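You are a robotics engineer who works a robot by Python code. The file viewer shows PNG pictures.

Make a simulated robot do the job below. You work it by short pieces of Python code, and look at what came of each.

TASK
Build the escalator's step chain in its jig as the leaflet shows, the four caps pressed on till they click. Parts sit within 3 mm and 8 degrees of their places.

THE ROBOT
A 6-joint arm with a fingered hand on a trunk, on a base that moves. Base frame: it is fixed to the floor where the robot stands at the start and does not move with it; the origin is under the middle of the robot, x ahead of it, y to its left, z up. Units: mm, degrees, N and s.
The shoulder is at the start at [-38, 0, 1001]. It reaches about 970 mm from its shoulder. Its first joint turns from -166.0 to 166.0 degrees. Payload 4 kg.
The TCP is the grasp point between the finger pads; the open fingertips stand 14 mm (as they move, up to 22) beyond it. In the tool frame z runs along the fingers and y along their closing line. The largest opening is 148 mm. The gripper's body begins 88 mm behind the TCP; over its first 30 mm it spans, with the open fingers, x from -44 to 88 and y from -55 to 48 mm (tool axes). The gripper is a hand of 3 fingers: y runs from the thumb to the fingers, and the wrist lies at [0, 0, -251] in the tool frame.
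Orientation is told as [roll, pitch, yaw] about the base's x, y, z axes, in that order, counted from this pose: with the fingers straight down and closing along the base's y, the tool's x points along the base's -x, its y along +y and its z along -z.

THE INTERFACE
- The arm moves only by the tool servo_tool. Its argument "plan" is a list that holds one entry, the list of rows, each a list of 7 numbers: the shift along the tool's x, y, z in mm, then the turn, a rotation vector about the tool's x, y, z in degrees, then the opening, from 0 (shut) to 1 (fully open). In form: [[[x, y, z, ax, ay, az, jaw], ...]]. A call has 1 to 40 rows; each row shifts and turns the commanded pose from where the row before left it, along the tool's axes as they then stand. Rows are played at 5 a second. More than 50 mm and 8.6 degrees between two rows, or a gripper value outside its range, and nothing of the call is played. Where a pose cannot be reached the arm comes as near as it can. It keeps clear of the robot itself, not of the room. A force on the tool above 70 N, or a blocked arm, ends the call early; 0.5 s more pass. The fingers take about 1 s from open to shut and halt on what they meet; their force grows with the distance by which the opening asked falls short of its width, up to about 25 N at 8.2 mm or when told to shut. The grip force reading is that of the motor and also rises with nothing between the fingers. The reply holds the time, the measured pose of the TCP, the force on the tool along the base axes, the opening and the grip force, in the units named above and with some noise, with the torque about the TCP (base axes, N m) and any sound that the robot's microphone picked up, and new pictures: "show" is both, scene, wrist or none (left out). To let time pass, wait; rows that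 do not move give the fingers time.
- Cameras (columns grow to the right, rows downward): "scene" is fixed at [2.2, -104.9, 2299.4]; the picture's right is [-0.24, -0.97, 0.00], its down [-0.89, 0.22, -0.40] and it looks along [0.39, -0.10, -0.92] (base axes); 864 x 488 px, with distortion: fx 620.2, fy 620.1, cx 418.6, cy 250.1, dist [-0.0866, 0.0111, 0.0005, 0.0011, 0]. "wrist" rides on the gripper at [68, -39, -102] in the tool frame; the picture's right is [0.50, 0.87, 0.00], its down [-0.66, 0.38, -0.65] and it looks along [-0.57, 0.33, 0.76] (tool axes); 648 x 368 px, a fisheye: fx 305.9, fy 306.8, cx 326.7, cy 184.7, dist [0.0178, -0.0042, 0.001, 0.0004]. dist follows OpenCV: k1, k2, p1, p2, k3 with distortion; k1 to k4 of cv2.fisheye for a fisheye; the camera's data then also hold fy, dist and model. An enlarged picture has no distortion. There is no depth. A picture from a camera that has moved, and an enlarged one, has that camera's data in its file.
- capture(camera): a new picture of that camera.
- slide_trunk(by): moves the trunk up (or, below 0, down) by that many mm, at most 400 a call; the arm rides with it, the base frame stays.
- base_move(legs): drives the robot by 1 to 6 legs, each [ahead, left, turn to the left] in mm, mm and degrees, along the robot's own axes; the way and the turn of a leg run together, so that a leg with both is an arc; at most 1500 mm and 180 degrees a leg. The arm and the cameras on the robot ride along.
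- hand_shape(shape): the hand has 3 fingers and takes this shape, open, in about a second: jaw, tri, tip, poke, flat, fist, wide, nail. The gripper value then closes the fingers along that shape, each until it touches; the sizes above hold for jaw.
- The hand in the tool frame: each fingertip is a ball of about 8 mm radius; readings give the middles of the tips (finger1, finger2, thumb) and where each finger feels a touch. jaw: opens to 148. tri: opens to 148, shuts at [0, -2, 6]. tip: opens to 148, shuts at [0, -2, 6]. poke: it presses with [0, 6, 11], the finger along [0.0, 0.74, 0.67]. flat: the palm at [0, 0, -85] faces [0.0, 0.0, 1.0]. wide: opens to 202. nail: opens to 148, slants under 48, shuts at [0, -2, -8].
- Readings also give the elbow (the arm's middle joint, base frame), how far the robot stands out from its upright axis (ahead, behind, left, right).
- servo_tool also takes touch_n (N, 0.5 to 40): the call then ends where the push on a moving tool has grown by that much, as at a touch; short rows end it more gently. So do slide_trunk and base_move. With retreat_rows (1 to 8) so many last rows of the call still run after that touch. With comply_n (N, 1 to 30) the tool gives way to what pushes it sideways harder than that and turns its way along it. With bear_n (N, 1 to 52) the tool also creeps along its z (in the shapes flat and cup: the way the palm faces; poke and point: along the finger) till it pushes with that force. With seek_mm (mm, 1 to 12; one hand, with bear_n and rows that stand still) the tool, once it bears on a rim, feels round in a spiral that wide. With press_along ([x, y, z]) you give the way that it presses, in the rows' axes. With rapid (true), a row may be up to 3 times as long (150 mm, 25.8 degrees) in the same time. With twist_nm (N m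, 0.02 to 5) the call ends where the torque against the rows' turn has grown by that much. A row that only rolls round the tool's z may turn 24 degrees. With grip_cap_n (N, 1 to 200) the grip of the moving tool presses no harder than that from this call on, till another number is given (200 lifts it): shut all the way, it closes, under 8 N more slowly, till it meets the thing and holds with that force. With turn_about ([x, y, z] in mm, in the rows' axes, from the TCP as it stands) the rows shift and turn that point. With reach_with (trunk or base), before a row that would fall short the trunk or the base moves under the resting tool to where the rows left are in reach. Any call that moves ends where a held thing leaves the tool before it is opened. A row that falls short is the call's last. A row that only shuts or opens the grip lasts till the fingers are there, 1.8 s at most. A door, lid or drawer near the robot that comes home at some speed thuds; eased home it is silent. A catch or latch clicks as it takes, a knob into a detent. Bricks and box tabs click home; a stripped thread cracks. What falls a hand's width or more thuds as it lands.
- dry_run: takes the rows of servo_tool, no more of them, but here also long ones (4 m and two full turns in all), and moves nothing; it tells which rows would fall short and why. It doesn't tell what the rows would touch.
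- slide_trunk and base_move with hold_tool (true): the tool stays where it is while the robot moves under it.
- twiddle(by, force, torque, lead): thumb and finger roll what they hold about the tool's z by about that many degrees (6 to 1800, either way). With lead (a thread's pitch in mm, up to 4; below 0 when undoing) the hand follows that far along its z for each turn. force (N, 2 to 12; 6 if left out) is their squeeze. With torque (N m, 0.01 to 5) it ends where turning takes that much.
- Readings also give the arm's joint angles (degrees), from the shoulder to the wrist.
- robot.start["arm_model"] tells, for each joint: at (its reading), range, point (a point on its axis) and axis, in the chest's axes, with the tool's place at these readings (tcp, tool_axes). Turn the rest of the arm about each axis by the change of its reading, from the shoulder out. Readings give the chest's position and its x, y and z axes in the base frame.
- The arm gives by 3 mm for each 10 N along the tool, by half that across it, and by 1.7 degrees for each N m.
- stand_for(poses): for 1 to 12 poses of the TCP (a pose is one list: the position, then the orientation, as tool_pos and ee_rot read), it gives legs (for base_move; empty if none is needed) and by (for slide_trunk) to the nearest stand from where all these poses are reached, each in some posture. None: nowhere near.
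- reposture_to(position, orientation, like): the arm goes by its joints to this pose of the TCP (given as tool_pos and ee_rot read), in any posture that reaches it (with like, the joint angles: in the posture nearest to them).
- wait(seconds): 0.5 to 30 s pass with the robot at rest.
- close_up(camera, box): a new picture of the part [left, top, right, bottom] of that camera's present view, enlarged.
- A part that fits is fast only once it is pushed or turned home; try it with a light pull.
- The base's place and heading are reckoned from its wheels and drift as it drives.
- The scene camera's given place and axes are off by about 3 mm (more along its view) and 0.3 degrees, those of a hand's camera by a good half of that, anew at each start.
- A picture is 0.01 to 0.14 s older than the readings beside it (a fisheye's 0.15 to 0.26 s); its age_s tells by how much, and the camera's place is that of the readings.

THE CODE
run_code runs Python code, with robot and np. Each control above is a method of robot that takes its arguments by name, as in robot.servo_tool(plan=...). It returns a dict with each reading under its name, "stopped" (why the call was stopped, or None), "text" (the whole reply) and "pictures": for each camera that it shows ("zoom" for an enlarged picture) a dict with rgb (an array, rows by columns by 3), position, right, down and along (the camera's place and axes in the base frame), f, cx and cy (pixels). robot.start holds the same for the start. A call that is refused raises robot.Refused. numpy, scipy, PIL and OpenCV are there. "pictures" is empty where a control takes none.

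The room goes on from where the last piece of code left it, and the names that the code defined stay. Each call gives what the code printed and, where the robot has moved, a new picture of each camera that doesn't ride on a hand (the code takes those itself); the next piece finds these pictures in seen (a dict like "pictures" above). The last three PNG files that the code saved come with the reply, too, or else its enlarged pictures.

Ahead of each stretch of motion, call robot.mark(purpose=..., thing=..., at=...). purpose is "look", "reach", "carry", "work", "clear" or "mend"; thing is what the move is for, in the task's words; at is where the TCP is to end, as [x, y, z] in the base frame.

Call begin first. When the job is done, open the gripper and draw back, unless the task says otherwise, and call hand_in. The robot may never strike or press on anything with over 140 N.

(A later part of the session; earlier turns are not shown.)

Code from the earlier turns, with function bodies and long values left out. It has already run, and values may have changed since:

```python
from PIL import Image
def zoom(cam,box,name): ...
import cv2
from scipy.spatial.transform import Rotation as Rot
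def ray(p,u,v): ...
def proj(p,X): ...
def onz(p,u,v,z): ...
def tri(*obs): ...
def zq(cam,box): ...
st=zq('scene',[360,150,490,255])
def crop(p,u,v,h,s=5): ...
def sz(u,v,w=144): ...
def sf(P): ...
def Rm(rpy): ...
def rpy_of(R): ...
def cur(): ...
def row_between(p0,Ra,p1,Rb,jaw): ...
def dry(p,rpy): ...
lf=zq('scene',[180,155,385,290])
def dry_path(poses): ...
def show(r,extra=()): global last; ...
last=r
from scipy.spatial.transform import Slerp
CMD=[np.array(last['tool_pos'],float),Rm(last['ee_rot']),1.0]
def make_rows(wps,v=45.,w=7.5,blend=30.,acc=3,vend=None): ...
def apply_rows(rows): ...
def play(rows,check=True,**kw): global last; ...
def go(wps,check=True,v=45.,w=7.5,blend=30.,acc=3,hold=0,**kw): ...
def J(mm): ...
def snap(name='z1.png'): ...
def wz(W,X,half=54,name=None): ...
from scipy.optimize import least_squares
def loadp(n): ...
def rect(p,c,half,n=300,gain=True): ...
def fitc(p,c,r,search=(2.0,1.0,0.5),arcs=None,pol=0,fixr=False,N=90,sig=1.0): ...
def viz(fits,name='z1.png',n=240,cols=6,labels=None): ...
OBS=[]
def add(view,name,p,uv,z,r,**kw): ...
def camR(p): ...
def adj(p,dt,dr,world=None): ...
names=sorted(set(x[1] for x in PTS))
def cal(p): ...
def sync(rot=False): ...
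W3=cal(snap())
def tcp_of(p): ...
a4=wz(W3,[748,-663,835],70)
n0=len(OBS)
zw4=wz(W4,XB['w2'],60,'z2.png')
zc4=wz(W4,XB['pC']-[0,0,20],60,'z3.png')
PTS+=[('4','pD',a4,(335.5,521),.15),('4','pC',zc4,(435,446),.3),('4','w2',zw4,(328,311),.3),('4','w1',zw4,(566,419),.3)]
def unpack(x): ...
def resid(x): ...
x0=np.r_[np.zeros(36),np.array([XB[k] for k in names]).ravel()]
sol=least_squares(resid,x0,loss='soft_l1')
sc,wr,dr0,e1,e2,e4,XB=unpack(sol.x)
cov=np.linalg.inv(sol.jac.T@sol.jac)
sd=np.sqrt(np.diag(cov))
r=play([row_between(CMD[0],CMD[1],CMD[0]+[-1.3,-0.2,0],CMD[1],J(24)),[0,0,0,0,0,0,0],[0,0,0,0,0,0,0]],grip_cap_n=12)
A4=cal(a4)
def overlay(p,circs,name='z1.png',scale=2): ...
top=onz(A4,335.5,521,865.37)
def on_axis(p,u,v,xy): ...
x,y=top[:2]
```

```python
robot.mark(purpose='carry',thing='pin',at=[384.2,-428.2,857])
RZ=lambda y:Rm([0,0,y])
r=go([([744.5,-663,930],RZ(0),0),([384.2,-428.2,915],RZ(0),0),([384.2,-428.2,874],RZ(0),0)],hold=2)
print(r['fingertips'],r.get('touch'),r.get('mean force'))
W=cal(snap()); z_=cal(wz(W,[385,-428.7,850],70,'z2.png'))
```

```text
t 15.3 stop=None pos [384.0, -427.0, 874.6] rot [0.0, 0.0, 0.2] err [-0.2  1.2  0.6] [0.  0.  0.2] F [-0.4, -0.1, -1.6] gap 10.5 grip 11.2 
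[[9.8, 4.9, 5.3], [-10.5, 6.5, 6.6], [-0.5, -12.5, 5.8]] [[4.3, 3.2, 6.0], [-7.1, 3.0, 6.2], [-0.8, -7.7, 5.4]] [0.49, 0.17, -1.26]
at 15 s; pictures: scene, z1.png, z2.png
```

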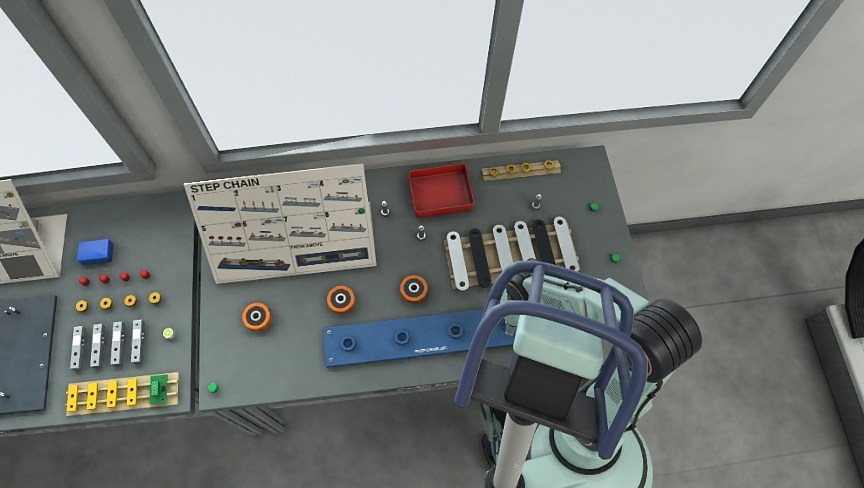

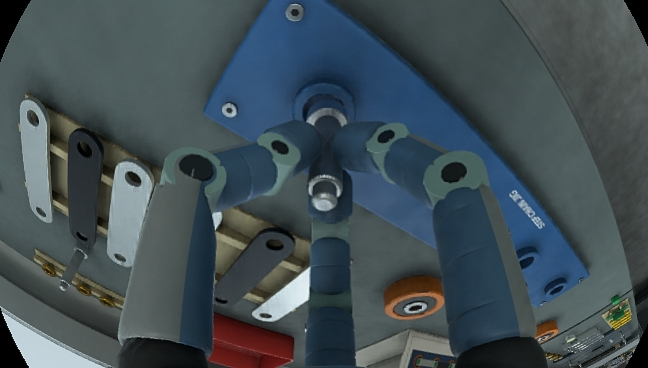

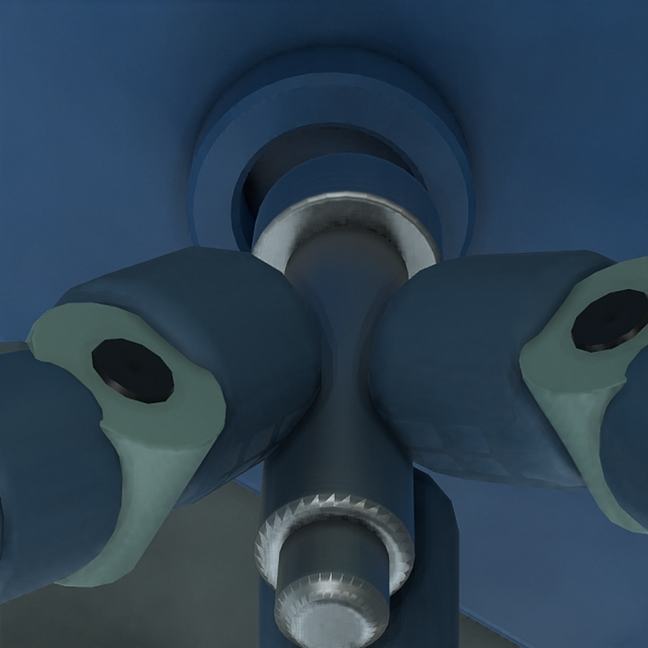

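```python
tcp=cur()[0]
zh=tcp[2]-845.1+810.5
fh=fitc(z_,[tcp[0]+.8,tcp[1]-.5,zh],10.7,search=(2,1,.5),arcs=[(135,285)],pol=-1)
fo=fitc(z_,[385,-428.7,822.4],17.3,search=(2,1,.5),arcs=[(125,295)])
fi=fitc(z_,[385,-428.7,822.4],12.3,search=(2,1,.5),arcs=[(140,290)],pol=1)
for f_ in (fh,fo,fi): print(f_['c'],f_['r'],f_['med'],f_['inl'])
ptop=onz(z_,331,627,zh+54.9); print('top',ptop)
overlay(z_,[(fh['c'],fh['r']),(fo['c'],fo['r'],(0,255,0)),(fi['c'],fi['r'],(0,255,255)),(ptop,3)]);
zs=cal(wz(W,XB['scFR'])); fsc=fitc(zs,XB['scFR'],4.6,search=(3,1.5,.5),pol=-1); print(fsc['c'],fsc['r'],XB['scFR'])
```

```text
[ 383.29 -427.49  840.  ] 10.47297287810056 0.04670363411998313 0.9210526315789473
[ 385.13 -428.17  822.4 ] 17.875071634324343 0.016018616480010905 1.0
[ 385.57 -427.91  822.4 ] 12.383410270700967 0.012520302941065431 1.0
top [ 384.83 -427.49  894.9 ]
[ 413.74 -476.99  815.88] 4.566163941963874 [ 414.2  -477.85  815.88]
at 15 s; pictures: z1.png
```

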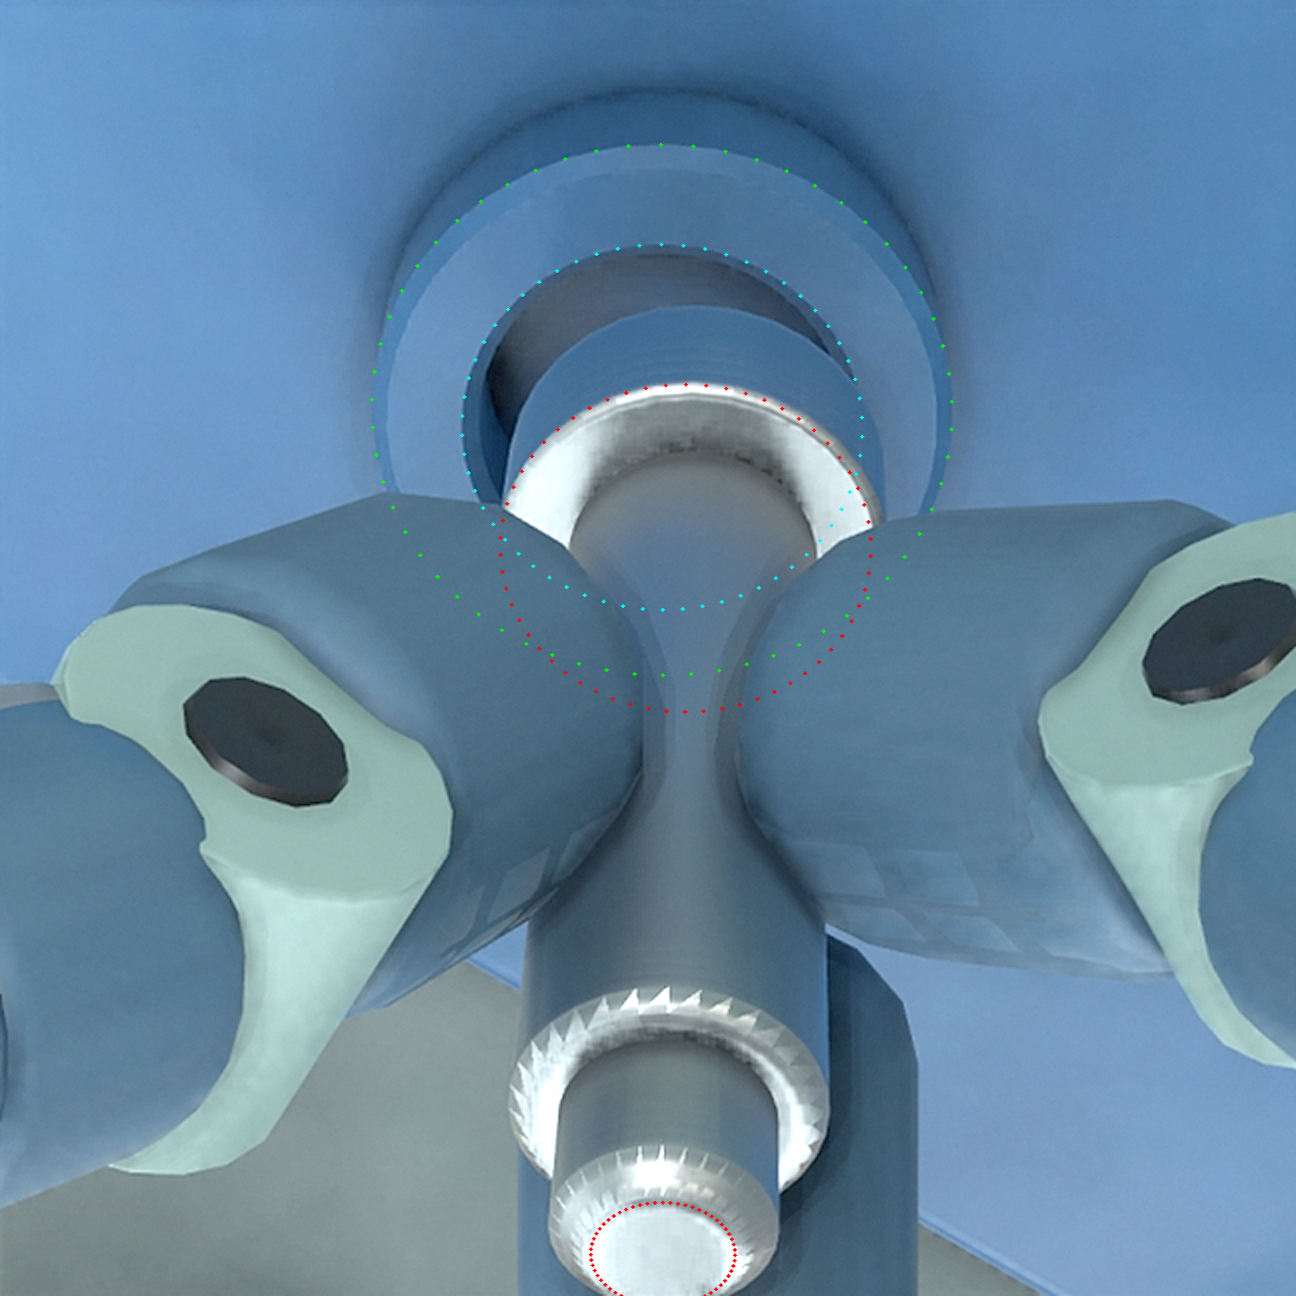

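```python
def rel_rows(ds,jaw):
    return [[float(x) for x in CMD[1].T@np.array(d,float)]+[0,0,0,jaw] for d in ds]
r=play(rel_rows([[2.1,-.85,-2],[0,0,-3],[0,0,-3],[0,0,-3],[0,0,-3],[0,0,-3],[0,0,-2],[0,0,-1.5]],0),touch_n=4)
print(r['text'])
```

```text
t 17.6 stop=stopped in row 8: the force on the tool changed by as much as was asked; the commanded pose now lies on the row's line, as far along as the tool got pos [386.6, -428.7, 856.1] rot [0.0, 0.0, 0.2] err [0.3  0.35 2.6 ] [0.  0.  0.2] F [-0.1, 0.2, 0.7] gap 10.7 grip 12.0 
time: 17.6
tool_pos: [386.6, -428.7, 856.1]
ee_rot: [0.0, 0.0, 0.2]
force: [-0.1, 0.2, 0.7]
wrist_torque: [0.05, 0.0, 0.0]
finger_gap: 10.7
grasp_force: 12.0
shape: jaw
fingertips: [[9.8, 4.9, 5.3], [-10.7, 6.1, 4.4], [-0.5, -12.5, 5.8]]
touch: [[4.1, 2.7, 4.9], [-6.6, 2.5, 5.3], [-0.9, -7.2, 4.8]]
joint angles: [-19.2, -6.7, 0.0, 141.8, -6.6, 34.4, -66.2]
elbow: [179.2, -516.0, 1369.6]
joints allow a turn about the tool's z of: [240.0, -100.0]
trunk travel left (down, up): [-150.0, 167.0]
robot x, y, heading: [144.5, -517.5, -0.3]
stands out: [297.0, 316.0, 358.0, 260.0]
chest position: [80.0, -514.2, 1006.4]
chest axes: [[0.9806, -0.0051, -0.196], [0.0052, 1.0, 0.0], [0.196, -0.001, 0.9806]]
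stopped in row 8: the force on the tool changed by as much as was asked; the commanded pose now lies on the row's line, as far along as the tool got
at 18 s; pictures: scene
```

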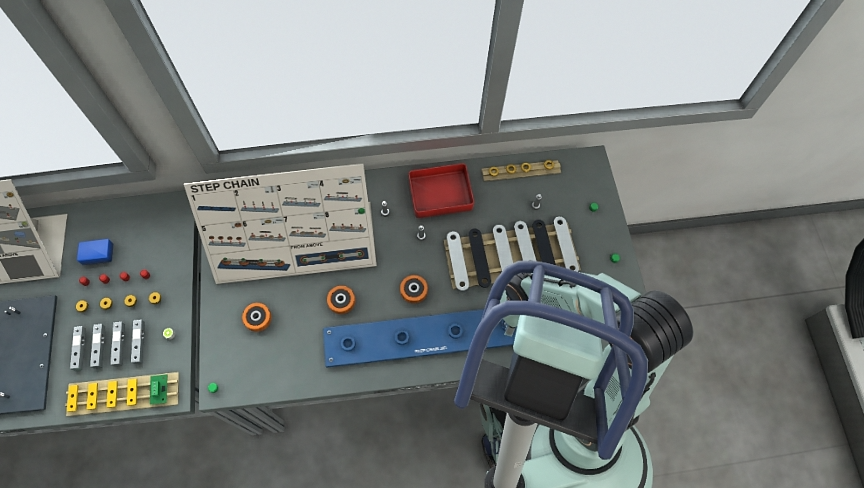

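```python
def after_stop(): CMD[0]=np.array([CMD[0][0],CMD[0][1],cur()[0][2]])
after_stop()
def hold_rows(jaw,n=1): return [[0,0,0,0,0,0,jaw]]*n
robot.mark(purpose='clear',thing='pin',at=[386,-429,915])
r=play(hold_rows(J(36),1))
W=cal(snap(None)); zA=cal(wz(W,[385,-428.7,850],70,'z1.png'))
robot.mark(purpose='reach',thing='pin',at=[690.2,-603.7,845])
r=go([([386.3,-429,925],RZ(0),J(36)),([690.2,-603.7,910],RZ(0),J(36)),([690.2,-603.7,845],RZ(0),J(36))],hold=2)
W=cal(snap('z3.png')); z_=cal(wz(W,[690.6,-604,840],70,'z2.png'))
f_=fitc(z_,[690.6,-604,810.5],10.66,search=(2,1,.5),arcs=[(110,310)],pol=-1); print(f_['c'],f_['r'],f_['inl'],r['fingertips'])
```

```text
t 18.8 stop=None pos [386.7, -428.8, 855.9] rot [0.0, 0.0, 0.2] err [ 0.4   0.25 -0.2 ] [0.  0.  0.2] F [-0.2, 0.4, -0.7] gap 36.6 grip 0.0 
t 21.8 stop=None pos [690.9, -601.3, 844.4] rot [0.0, 0.0, 0.2] err [ 0.7  2.4 -0.6] [0.  0.  0.2] F [0.5, -0.9, 0.2] gap 36.7 grip 0.0 
[ 690.46 -603.73  810.5 ] 10.58326898443798 0.9 [[23.1, 13.3, 6.4], [-23.2, 13.3, 6.0], [-0.4, -26.4, 5.4]]
at 22 s; pictures: scene, z1.png, z3.png, z2.png
```

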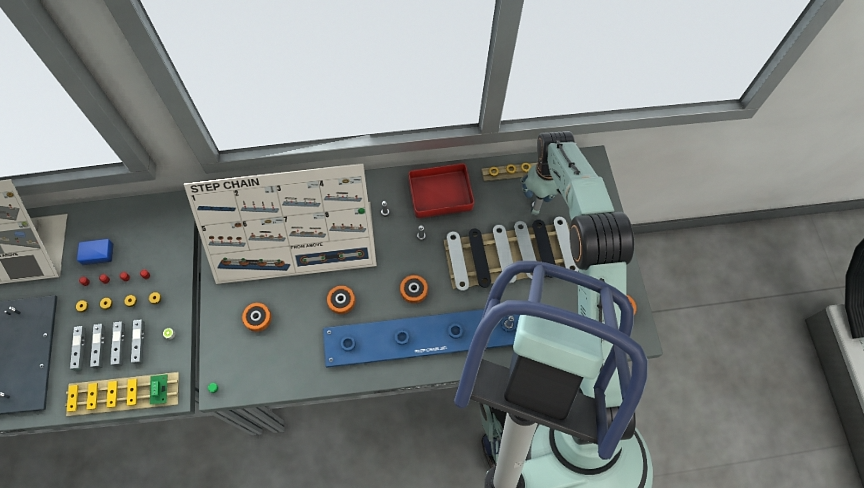

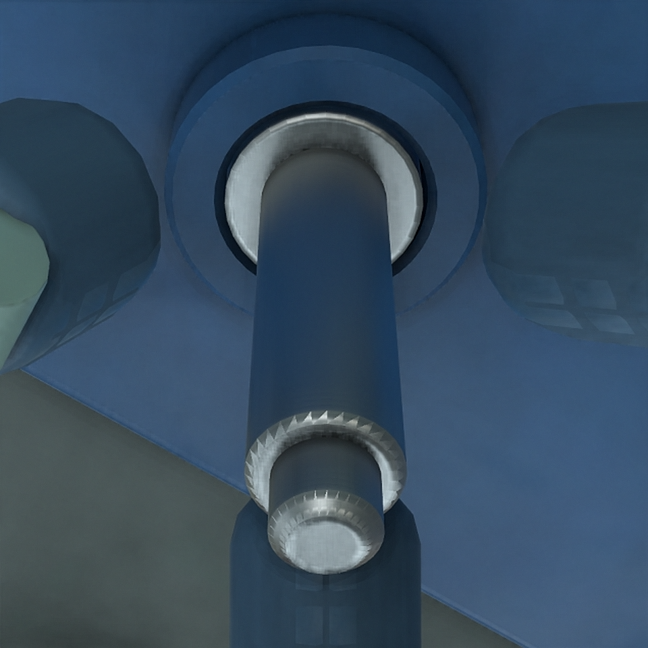

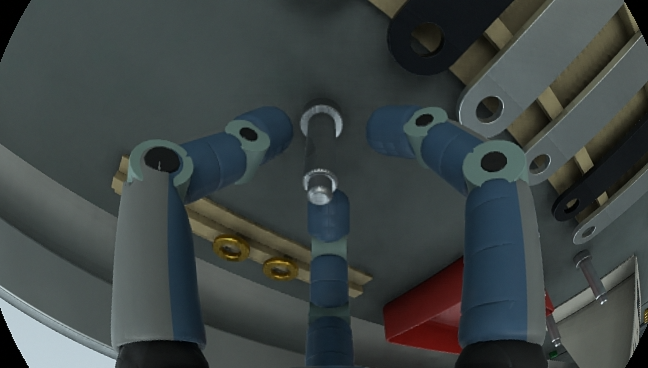

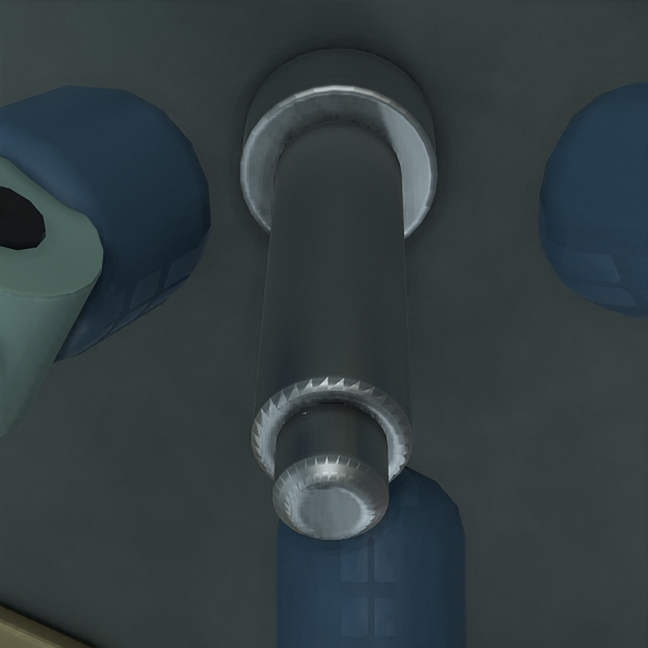

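```python
CMD[1]=RZ(0.2); CMD[0]=CMD[0]+[0.5,1.4,0]
def grip(d,pre,cap,n=2):
    rows=rel_rows([d],pre)+hold_rows(0,n)
    return play(rows,grip_cap_n=cap)
r=grip([-0.9,-2.0,0],J(24),12); print(r['fingertips'],r.get('touch'))
zg=r['tool_pos'][2]
robot.mark(purpose='carry',thing='pin',at=[402,-296,857])
r=go([([*CMD[0][:2],895],RZ(0),0),([402,-296,895],RZ(0),0),([402,-296,874],RZ(0),0)],hold=2,blend=25)
def meas_pin(sock,zg,az=210):
    W=cal(snap(None)); tcp=cur()[0]; z_=cal(wz(W,[sock[0],sock[1],855],72))
    zh=tcp[2]-zg+810.5
    fh=fitc(z_,[tcp[0],tcp[1],zh],10.66,search=(3,1.5,.7),arcs=[(az-70,az+70)],pol=-1,fixr=True)
    fi=fitc(z_,[sock[0],sock[1],823],12.35,search=(2,1,.5),arcs=[(az-70,az+70)],pol=1,fixr=True)
    for f_ in (fh,fi): print(f_['c'],f_['r'],round(f_['med'],3),f_['inl'])
    overlay(z_,[(fh['c'],fh['r']),(fi['c'],fi['r'],(0,255,255)),(fh['c']+[0,0,54.9],3)],scale=1.5)
    return fh['c'],fi['c'],z_
h,s,z_=meas_pin(XB['s3']+[.3,.6,0],zg); print(s-h)
```

```text
t 23.7 stop=None pos [689.6, -603.7, 844.1] rot [0.0, 0.0, 0.2] err [-0.2  0.6 -0.9] [0. 0. 0.] F [-1.6, 0.1, 0.3] gap 13.3 grip 8.0 
[[8.3, 4.4, 4.9], [-12.9, 7.7, 4.9], [0.3, -14.0, 4.7]] [[2.5, 1.4, 5.3], [-9.7, 4.1, 5.0], [-2.0, -7.7, 4.5]]
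t 26.8 stop=None pos [402.8, -296.2, 874.3] rot [-0.1, 0.0, -0.3] err [ 0.8 -0.2  0.3] [-0.1  0.  -0.3] F [-0.7, -0.8, -0.5] gap 12.1 grip 12.2 
[ 404.8  -297.19  840.7 ] 10.66 0.043 0.8888888888888888
[ 402.64 -296.54  823.  ] 12.35 0.072 0.9166666666666666
[ -2.16   0.65 -17.7 ]
at 27 s; pictures: scene, z1.png
```

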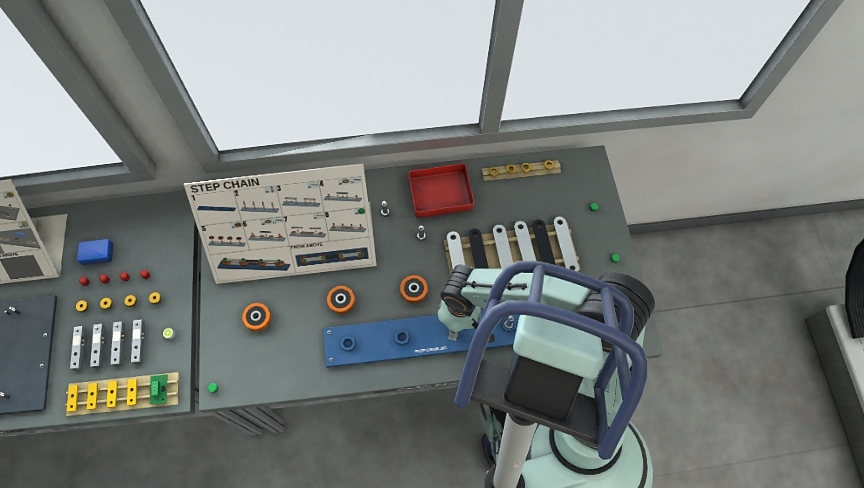

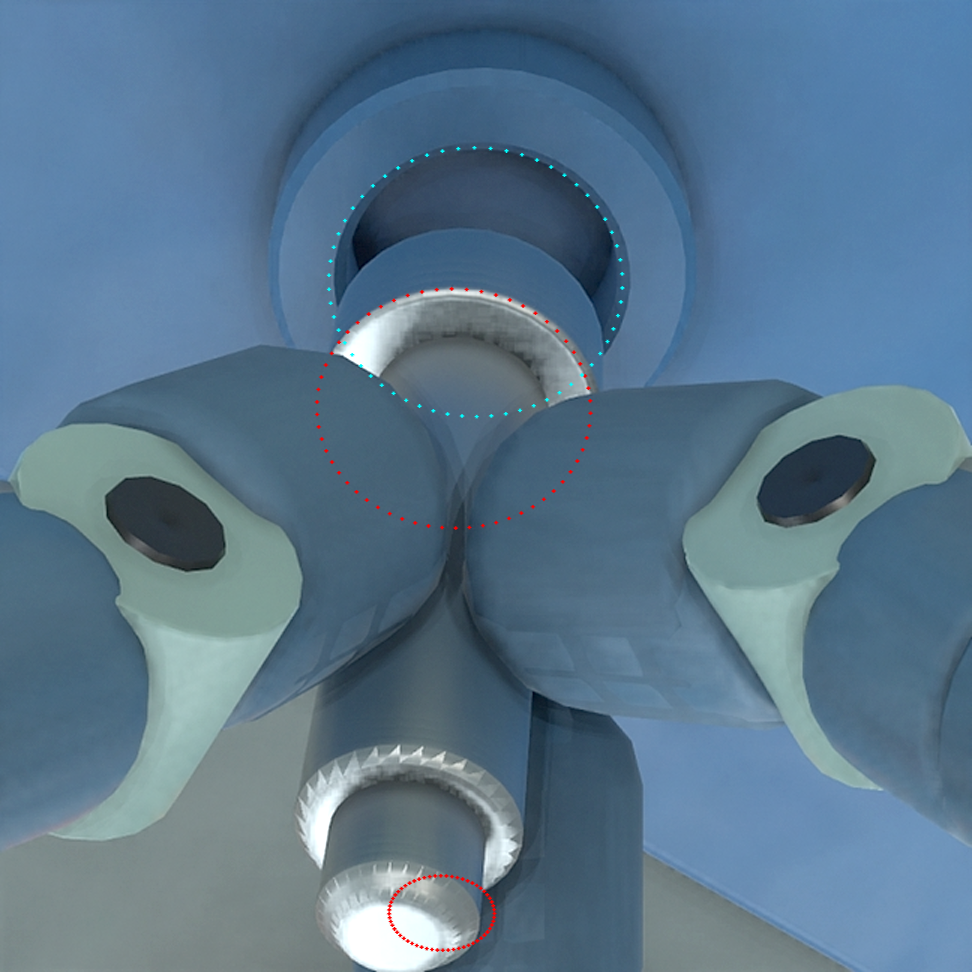

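```python
def sock_fit(z_,c,az=210):
    f_=fitc(z_,[c[0],c[1],822],17.9,search=(2,1,.4),arcs=[(az-80,az+80)]); print('socket',f_['c'],f_['r'],round(f_['med'],3),f_['inl']); return f_
fo=sock_fit(z_,s)
# shoulder ring and top flat
ft=onz(z_,398/1.5,938/1.5,h[2]+54.8); print('top',ft)
fs_=fitc(z_,onz(z_,410/1.5,832/1.5,h[2]+46.07),6.77,search=(1,.5),arcs=[(120,300)],pol=-1,fixr=True); print(fs_['c'],fs_['inl'])
fh=fitc(z_,h,10.66,search=(1,.5),arcs=[(135,285)],pol=-1); print(fh['c'],fh['r'])
overlay(z_,[(fo['c'],fo['r']),(ft,3),(fs_['c'],6.77),(h,10.66,(0,255,0)),(h-(ft-h)*8.7/54.8,11,(0,255,255))],scale=1.5);
print(last['fingertips'],last.get('touch'))
```

```text
socket [ 402.09 -296.25  822.  ] 18.093261061780144 0.019 1.0
top [ 407.94 -298.31  895.5 ]
[ 407.44 -297.99  886.77] 0.7391304347826086
[ 404.67 -297.28  840.7 ] 10.524063001629818
[[6.0, 3.0, 4.1], [-13.8, 7.3, 5.1], [0.5, -12.8, 5.2]] [[0.5, 0.8, 5.0], [-10.5, 4.5, 4.7], [-2.1, -7.4, 4.6]]
at 27 s; pictures: z1.png
```

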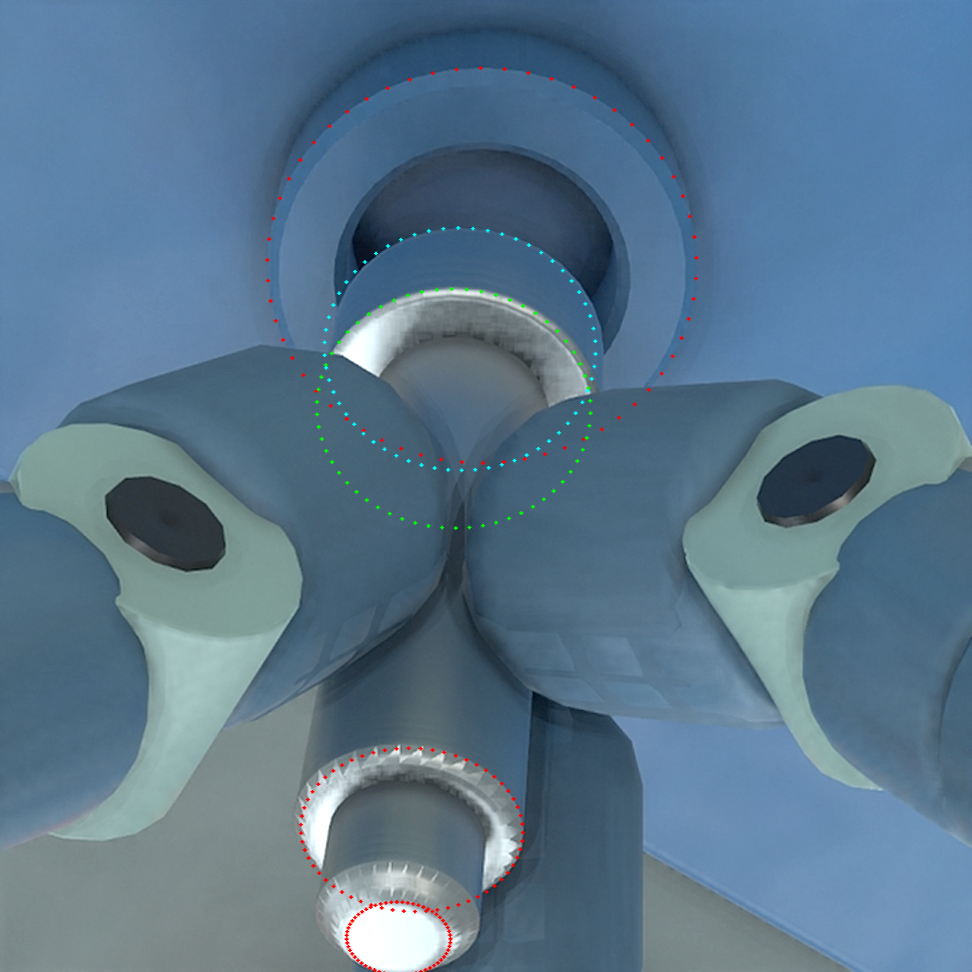

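```python
def align(axis):
    axis=np.array(axis,float)/np.linalg.norm(axis); v=np.cross(axis,[0,0,1.]); n=np.linalg.norm(v)
    return Rot.from_rotvec(v/max(n,1e-9)*np.arcsin(n)).as_matrix()
def path_rows(poses,jaw):
    rows=[];p0,Ra=CMD[0],CMD[1]
    for p1,Rb in poses: rows.append(row_between(p0,Ra,np.array(p1,float),Rb,jaw)); p0,Ra=np.array(p1,float),Rb
    return rows
def insert(pt,target,Ra=np.eye(3),first=3.,over=3.,step=3.,touch=4,nfirst=1,**kw):
    """bring held point pt (base, as measured) over target xy, turn by Ra about it, go down to target z - over"""
    pt=np.array(pt,float); target=np.array(target,float); tcp=cur()[0]
    pend=CMD[0]+(target-Ra@(pt-tcp))-tcp; Rn=Ra@CMD[1]
    drop=pt[2]-target[2]; p1=pend+[0,0,drop-first]
    S_=Slerp([0,1],Rot.from_matrix([CMD[1],Rn]))
    poses=[(CMD[0]+(p1-CMD[0])*(i+1)/nfirst,S_([(i+1)/nfirst]).as_matrix()[0]) for i in range(nfirst)]
    rem=drop-first+over; n=int(np.ceil(rem/step))
    poses+=[(p1-[0,0,rem*(i+1)/n],Rn) for i in range(n)]
    r=play(path_rows(poses,0),touch_n=touch,**kw)
    if r['stopped']: after_stop()
    print('expected z',round(tcp[2]+pend[2]-(CMD0z if False else 0)-0,1) if False else round((target-Ra@(pt-tcp))[2],1),'got',r['tool_pos'][2])
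    return r
ax=ft-h; bot=h-ax*8.7/54.8+[-.1,.1,0]
r=insert(bot,[401.8,-296.4,813.8],align(ax),first=4,nfirst=2)
```

```text
t 29.1 stop=stopped in row 8: the force on the tool changed by as much as was asked; the commanded pose now lies on the row's line, as far along as the tool got pos [397.6, -294.9, 856.0] rot [-0.9, -3.5, -0.3] err [ 0.42 -0.28  3.37] [ 0.27 -0.22 -0.32] F [0.0, 0.4, 1.3] gap 12.9 grip 11.4 
expected z 855.9 got 856.0
at 29 s; pictures: scene
```

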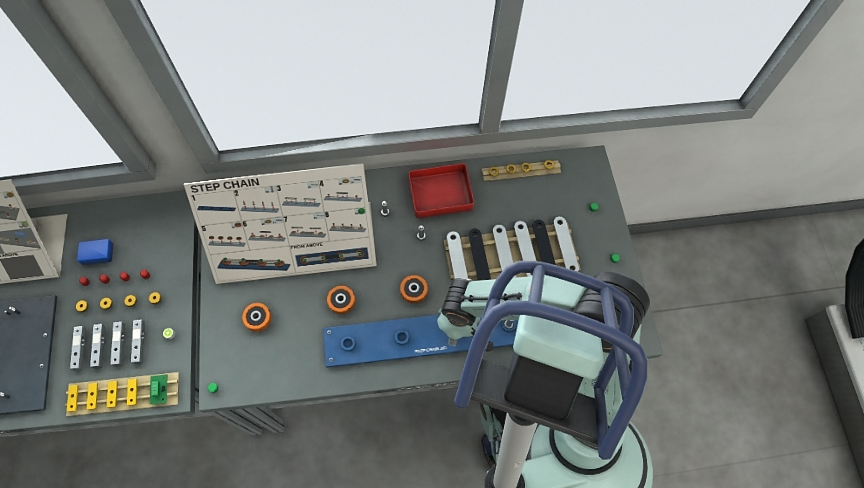

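```python
robot.mark(purpose='clear',thing='pin',at=[400,-296,915])
r=play(hold_rows(J(36),1))
W=cal(snap(None)); zA=cal(wz(W,[402,-296,850],70,'z1.png'))
robot.mark(purpose='reach',thing='pin',at=[677.5,-279.5,848])
r=go([([400,-296,920],RZ(0),J(36)),([677.5,-279.5,910],RZ(0),J(36)),([677.5,-279.5,848],RZ(0),J(36))],hold=2)
W=cal(snap('z3.png')); z_=cal(wz(W,[677.8,-279.5,840],70,'z2.png'))
f_=fitc(z_,[677.8,-279.5,810.5],10.66,search=(3,1.5,.5),arcs=[(110,310)],pol=-1); print(f_['c'],f_['r'],f_['inl'],r['fingertips'])
WB=W
```

```text
t 30.2 stop=None pos [397.6, -294.9, 855.8] rot [-0.8, -3.5, -0.4] err [ 0.42 -0.28 -0.2 ] [ 0.37 -0.22 -0.41] F [0.5, -0.6, 0.0] gap 36.1 grip 0.0 
t 33.0 stop=None pos [678.3, -280.4, 846.7] rot [-0.1, -0.1, -0.2] err [ 0.8 -0.9 -1.3] [-0.1 -0.1 -0.2] F [-0.3, 0.2, 0.7] gap 35.9 grip 0.1 
[ 679.91 -279.74  810.5 ] 10.680353718627204 0.9 [[21.5, 12.7, 5.0], [-23.0, 13.1, 5.8], [-0.1, -25.8, 5.8]]
at 33 s; pictures: scene, z1.png, z3.png, z2.png
```

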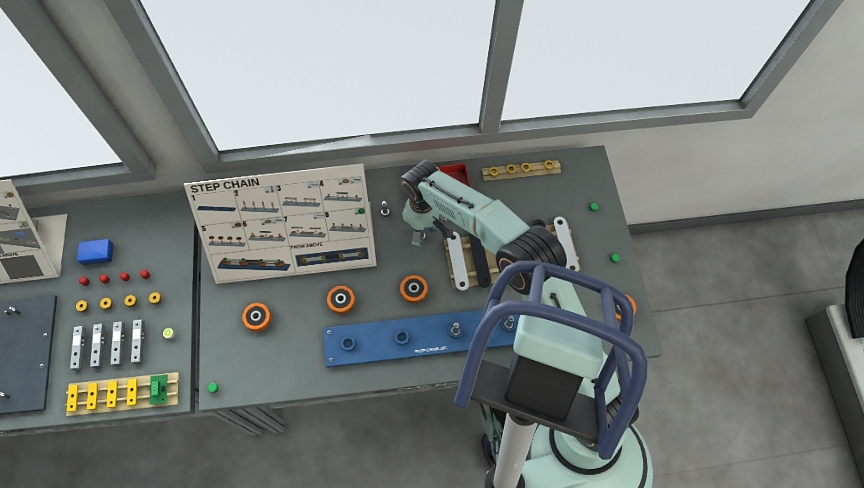

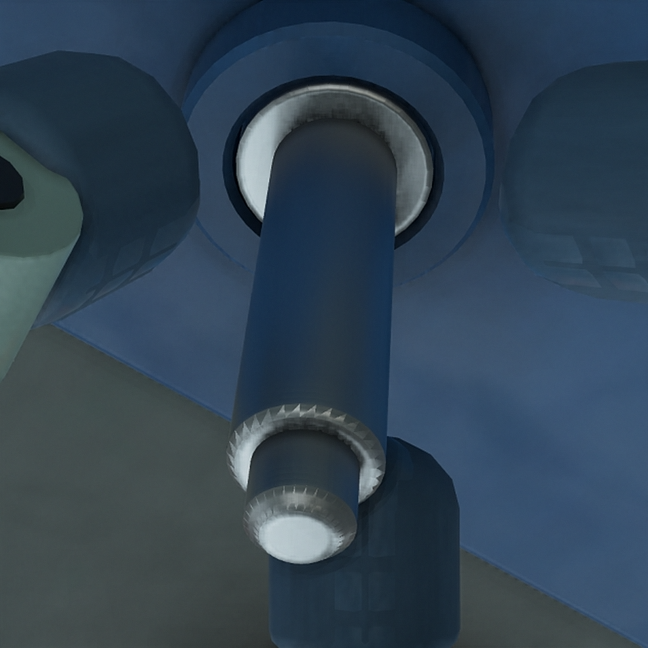

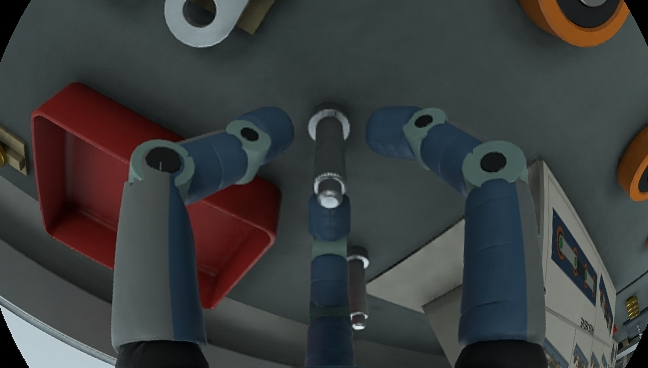

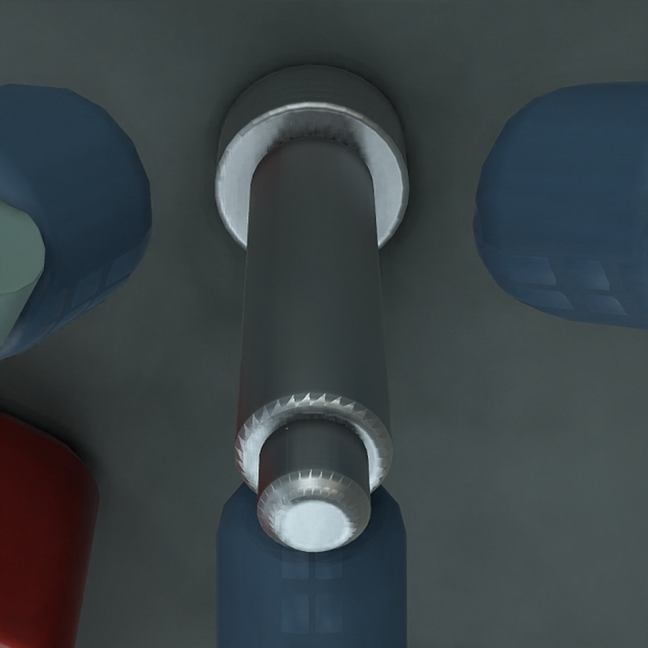

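```python
za=cal(wz(WB,[772,-202,835],54,'z1.png'))
zl=cal(zoom('wrist',[340,140,648,368],'z2.png')); print(zl['f'],zl['cx'],zl['cy'])
LF=adj(lf,sc[:3],sc[3:])
print(onz(LF,772,399,804),onz(LF,749,171,804),onz(LF,197,462,804))
zs=zoom('scene',[340,150,470,260],'z3.png')
```

```text
272.2 64.0 64.0
[ 625.01 -145.32  804.  ] [ 814.61 -169.33  804.  ] [678.9  270.59 804.  ]
at 33 s; pictures: z1.png, z2.png, z3.png
```

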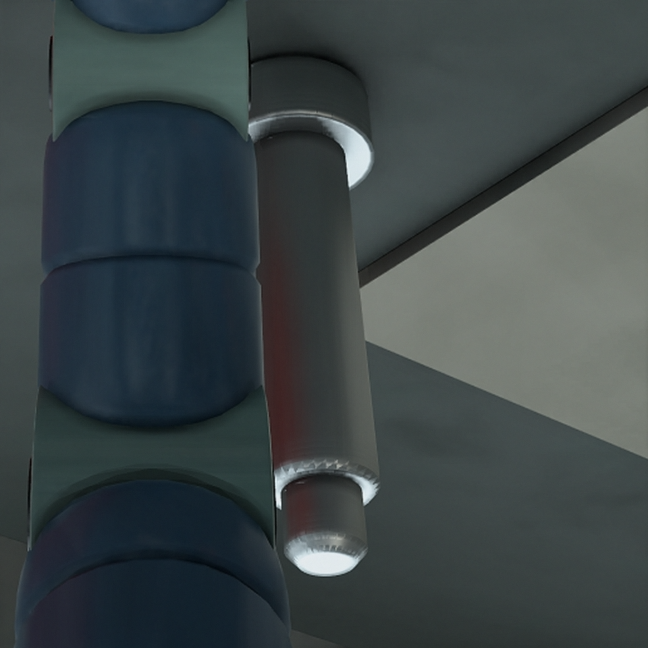

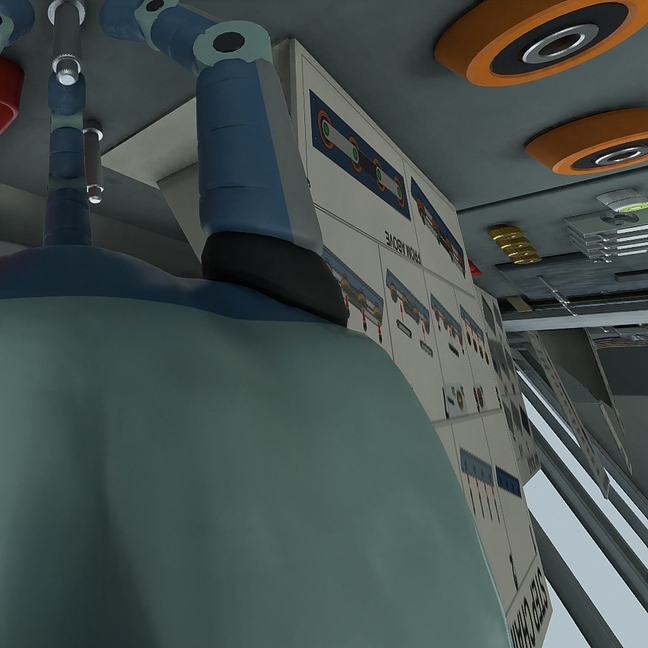

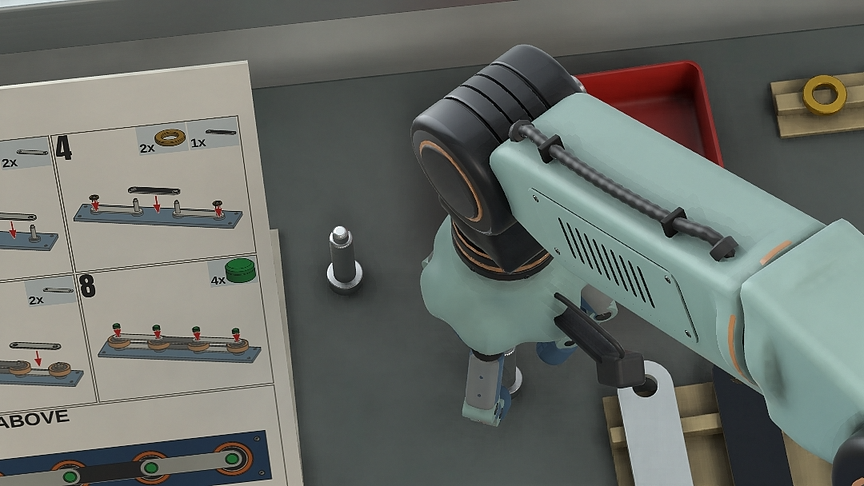

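```python
def scal(p): return adj(p,sc[:3],sc[3:])
TL,e=tri((LF,76,103),(zl,552,603)); print('TL',TL,e)
TR=onz(LF,724,36,TL[2]); print('TR',TR)
print('BR',tri((LF,772,399),(zl,296,40)))
pA=tri((za,327,563),(scal(st),243,243)); print(pA, onz(za,327,563,865.37))
f_=fitc(za,[*pA[0][:2],810.5],10.66,search=(2,1,.5),arcs=[(120,250)],pol=-1,fixr=True); print(f_['c'],f_['inl'])
t_=cur()[0]; ZS=scal(zs)
overlay(ZS,[(t_+[0,0,40],65),(t_+[0,0,110],55,(0,255,0)),(t_+[0,0,160],40,(0,255,255)),(t_+[0,0,251],55,(255,255,0))],scale=1.5);
```

```text
TL [ 826.26  252.9  1064.64] [1.6, 1.6]
TR [ 774.78 -163.63 1064.64]
BR (array([ 624.34, -144.93,  808.81]), [1.3, 1.3])
(array([ 770.48, -202.93,  866.58]), [1.0, 1.0]) [ 774.3  -201.28  865.37]
[ 771.4  -203.34  810.5 ] 0.8181818181818182
at 33 s; pictures: z1.png
```

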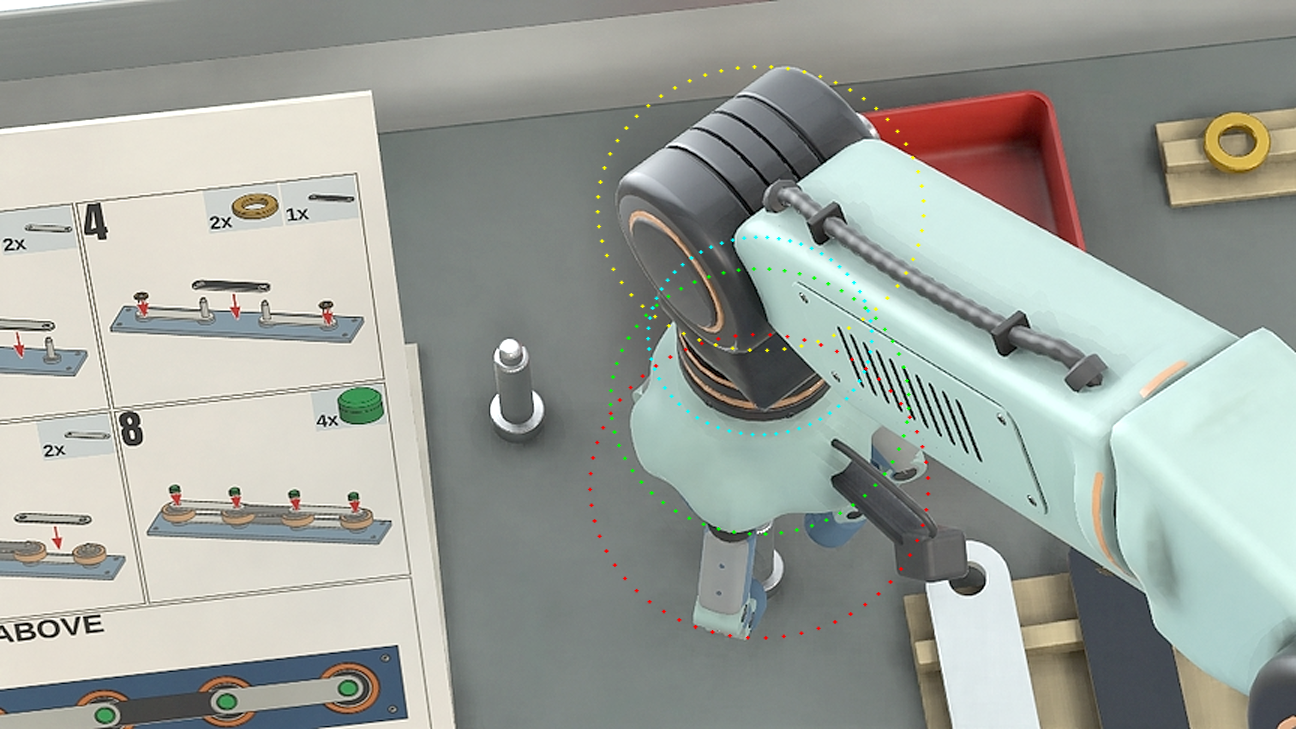

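```python
print('prop foot',onz(zl,158,182,805),'base corner',onz(zl,102,156,805))
zp=cal(zq('wrist',[350,240,480,368])); Image.fromarray(zp['rgb']).save('z2.png'); print(zp['f'],zp['cx'],zp['cy'])
r=grip([1.4,0.4,0],J(24),9); print(r['fingertips'],r.get('touch'))
zg=r['tool_pos'][2]
robot.mark(purpose='carry',thing='pin',at=[419,-164,859])
r=go([([*CMD[0][:2],900],RZ(0),0),([418.5,-164,900],RZ(0),0),([418.5,-164,877],RZ(0),0)],hold=2,blend=25)
print(r['fingertips'],r.get('touch'))
def meas_pin(sock,zg,az=210,name='z1.png'):
    W=cal(snap(None)); tcp=cur()[0]; z_=cal(wz(W,[sock[0],sock[1],862],76))
    zh=tcp[2]-zg+810.5
    fh=fitc(z_,[tcp[0],tcp[1],zh],10.66,search=(4,2,.7),arcs=[(az-70,az+70)],pol=-1,fixr=True)
    fo=sock_fit(z_,sock,az)
    ft=fitc(z_,fh['c']+[0,0,54.8],3.1,search=(3,2,1,.5),pol=-1)
    for f_ in (fh,ft): print(f_['c'],f_['r'],round(f_['med'],3),f_['inl'])
    overlay(z_,[(fh['c'],fh['r']),(fo['c'],fo['r'],(0,255,255)),(ft['c'],ft['r'])],scale=1.5,name=name)
    return fh['c'],ft['c'],fo['c'],z_
h,ft,s,z_=meas_pin(XB['s2']+[.3,.2,0],zg)
```

```text
prop foot [816.65 -83.08 805.  ] base corner [ 803.56 -167.64  805.  ]
1148.4 -80.2 -209.5
t 34.7 stop=None pos [679.7, -280.6, 847.2] rot [-0.1, 0.0, -0.2] err [ 0.8 -1.5 -0.8] [-0.1  0.  -0.2] F [0.6, 0.1, 0.4] gap 9.2 grip 6.1 
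[[11.3, 5.9, 5.9], [-10.5, 5.8, 6.2], [0.6, -11.9, 5.5]] [[5.6, 3.6, 6.3], [-6.7, 4.1, 5.5], [0.0, -6.9, 6.1]]
t 37.2 stop=None pos [419.2, -164.4, 877.0] rot [-0.2, -0.1, -0.2] err [ 0.7 -0.4  0. ] [-0.2 -0.1 -0.2] F [0.5, -0.8, -0.7] gap 9.1 grip 8.7 
[[11.3, 5.9, 5.9], [-10.5, 5.8, 6.2], [0.0, -12.1, 4.9]] [[5.5, 4.6, 5.8], [-6.3, 3.8, 5.7], [-0.1, -5.9, 5.2]]
socket [ 418.78 -164.04  822.  ] 17.02063094204011 0.083 0.75
[ 418.58 -164.11  840.3 ] 10.66 0.052 0.8611111111111112
[ 419.77 -163.83  895.1 ] 3.111664964390911 0.082 0.8777777777777778
at 37 s; pictures: scene, z2.png, z1.png
```

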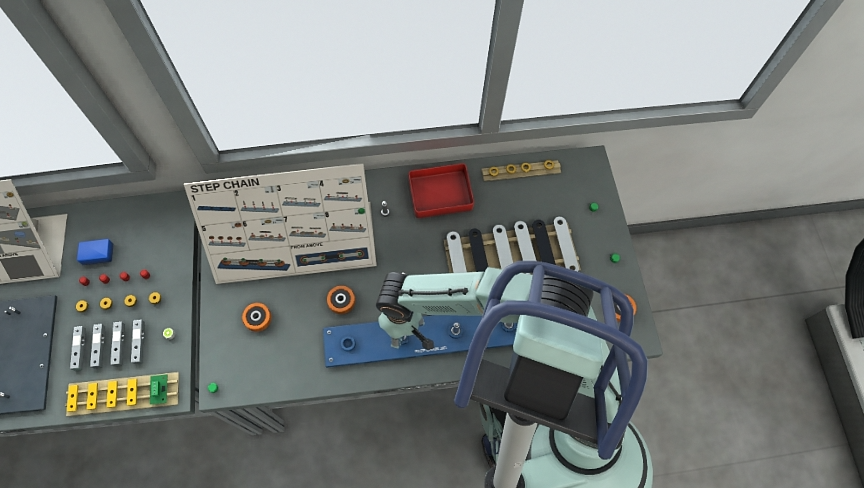

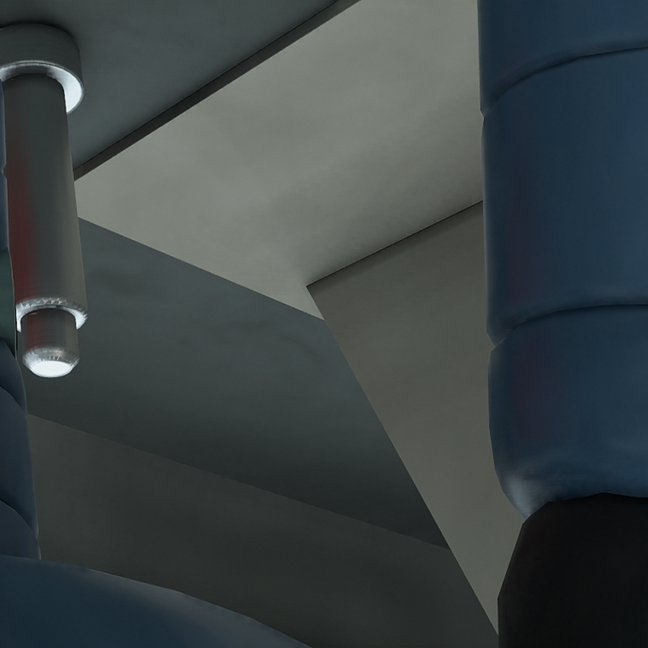

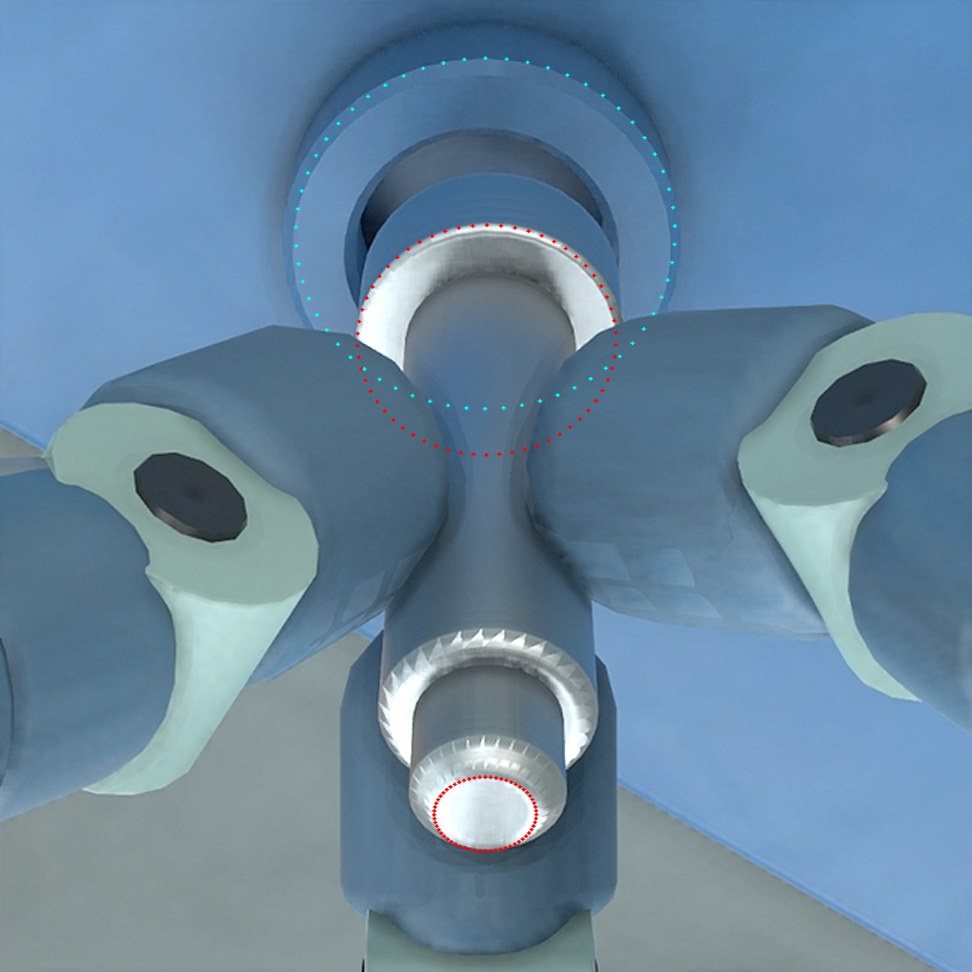

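```python
fo=fitc(z_,[419.5,-163.7,822],17.95,search=(.8,.4),arcs=[(130,290)],fixr=True); print(fo['c'],fo['inl'])
ax=ft-h; bot=h-ax*8.7/54.8
r=insert(bot,[*fo['c'][:2],813.8],first=4)
```

```text
[ 419.81 -163.84  822.  ] 1.0
t 39.4 stop=stopped in row 7: the force on the tool changed by as much as was asked; the commanded pose now lies on the row's line, as far along as the tool got pos [420.7, -163.9, 857.1] rot [-0.1, -0.1, -0.2] err [ 0.78 -0.21  0.9 ] [-0.1 -0.1 -0.2] F [0.5, -1.5, 0.8] gap 9.7 grip 9.2 
expected z 859.2 got 857.1
at 39 s; pictures: scene
```

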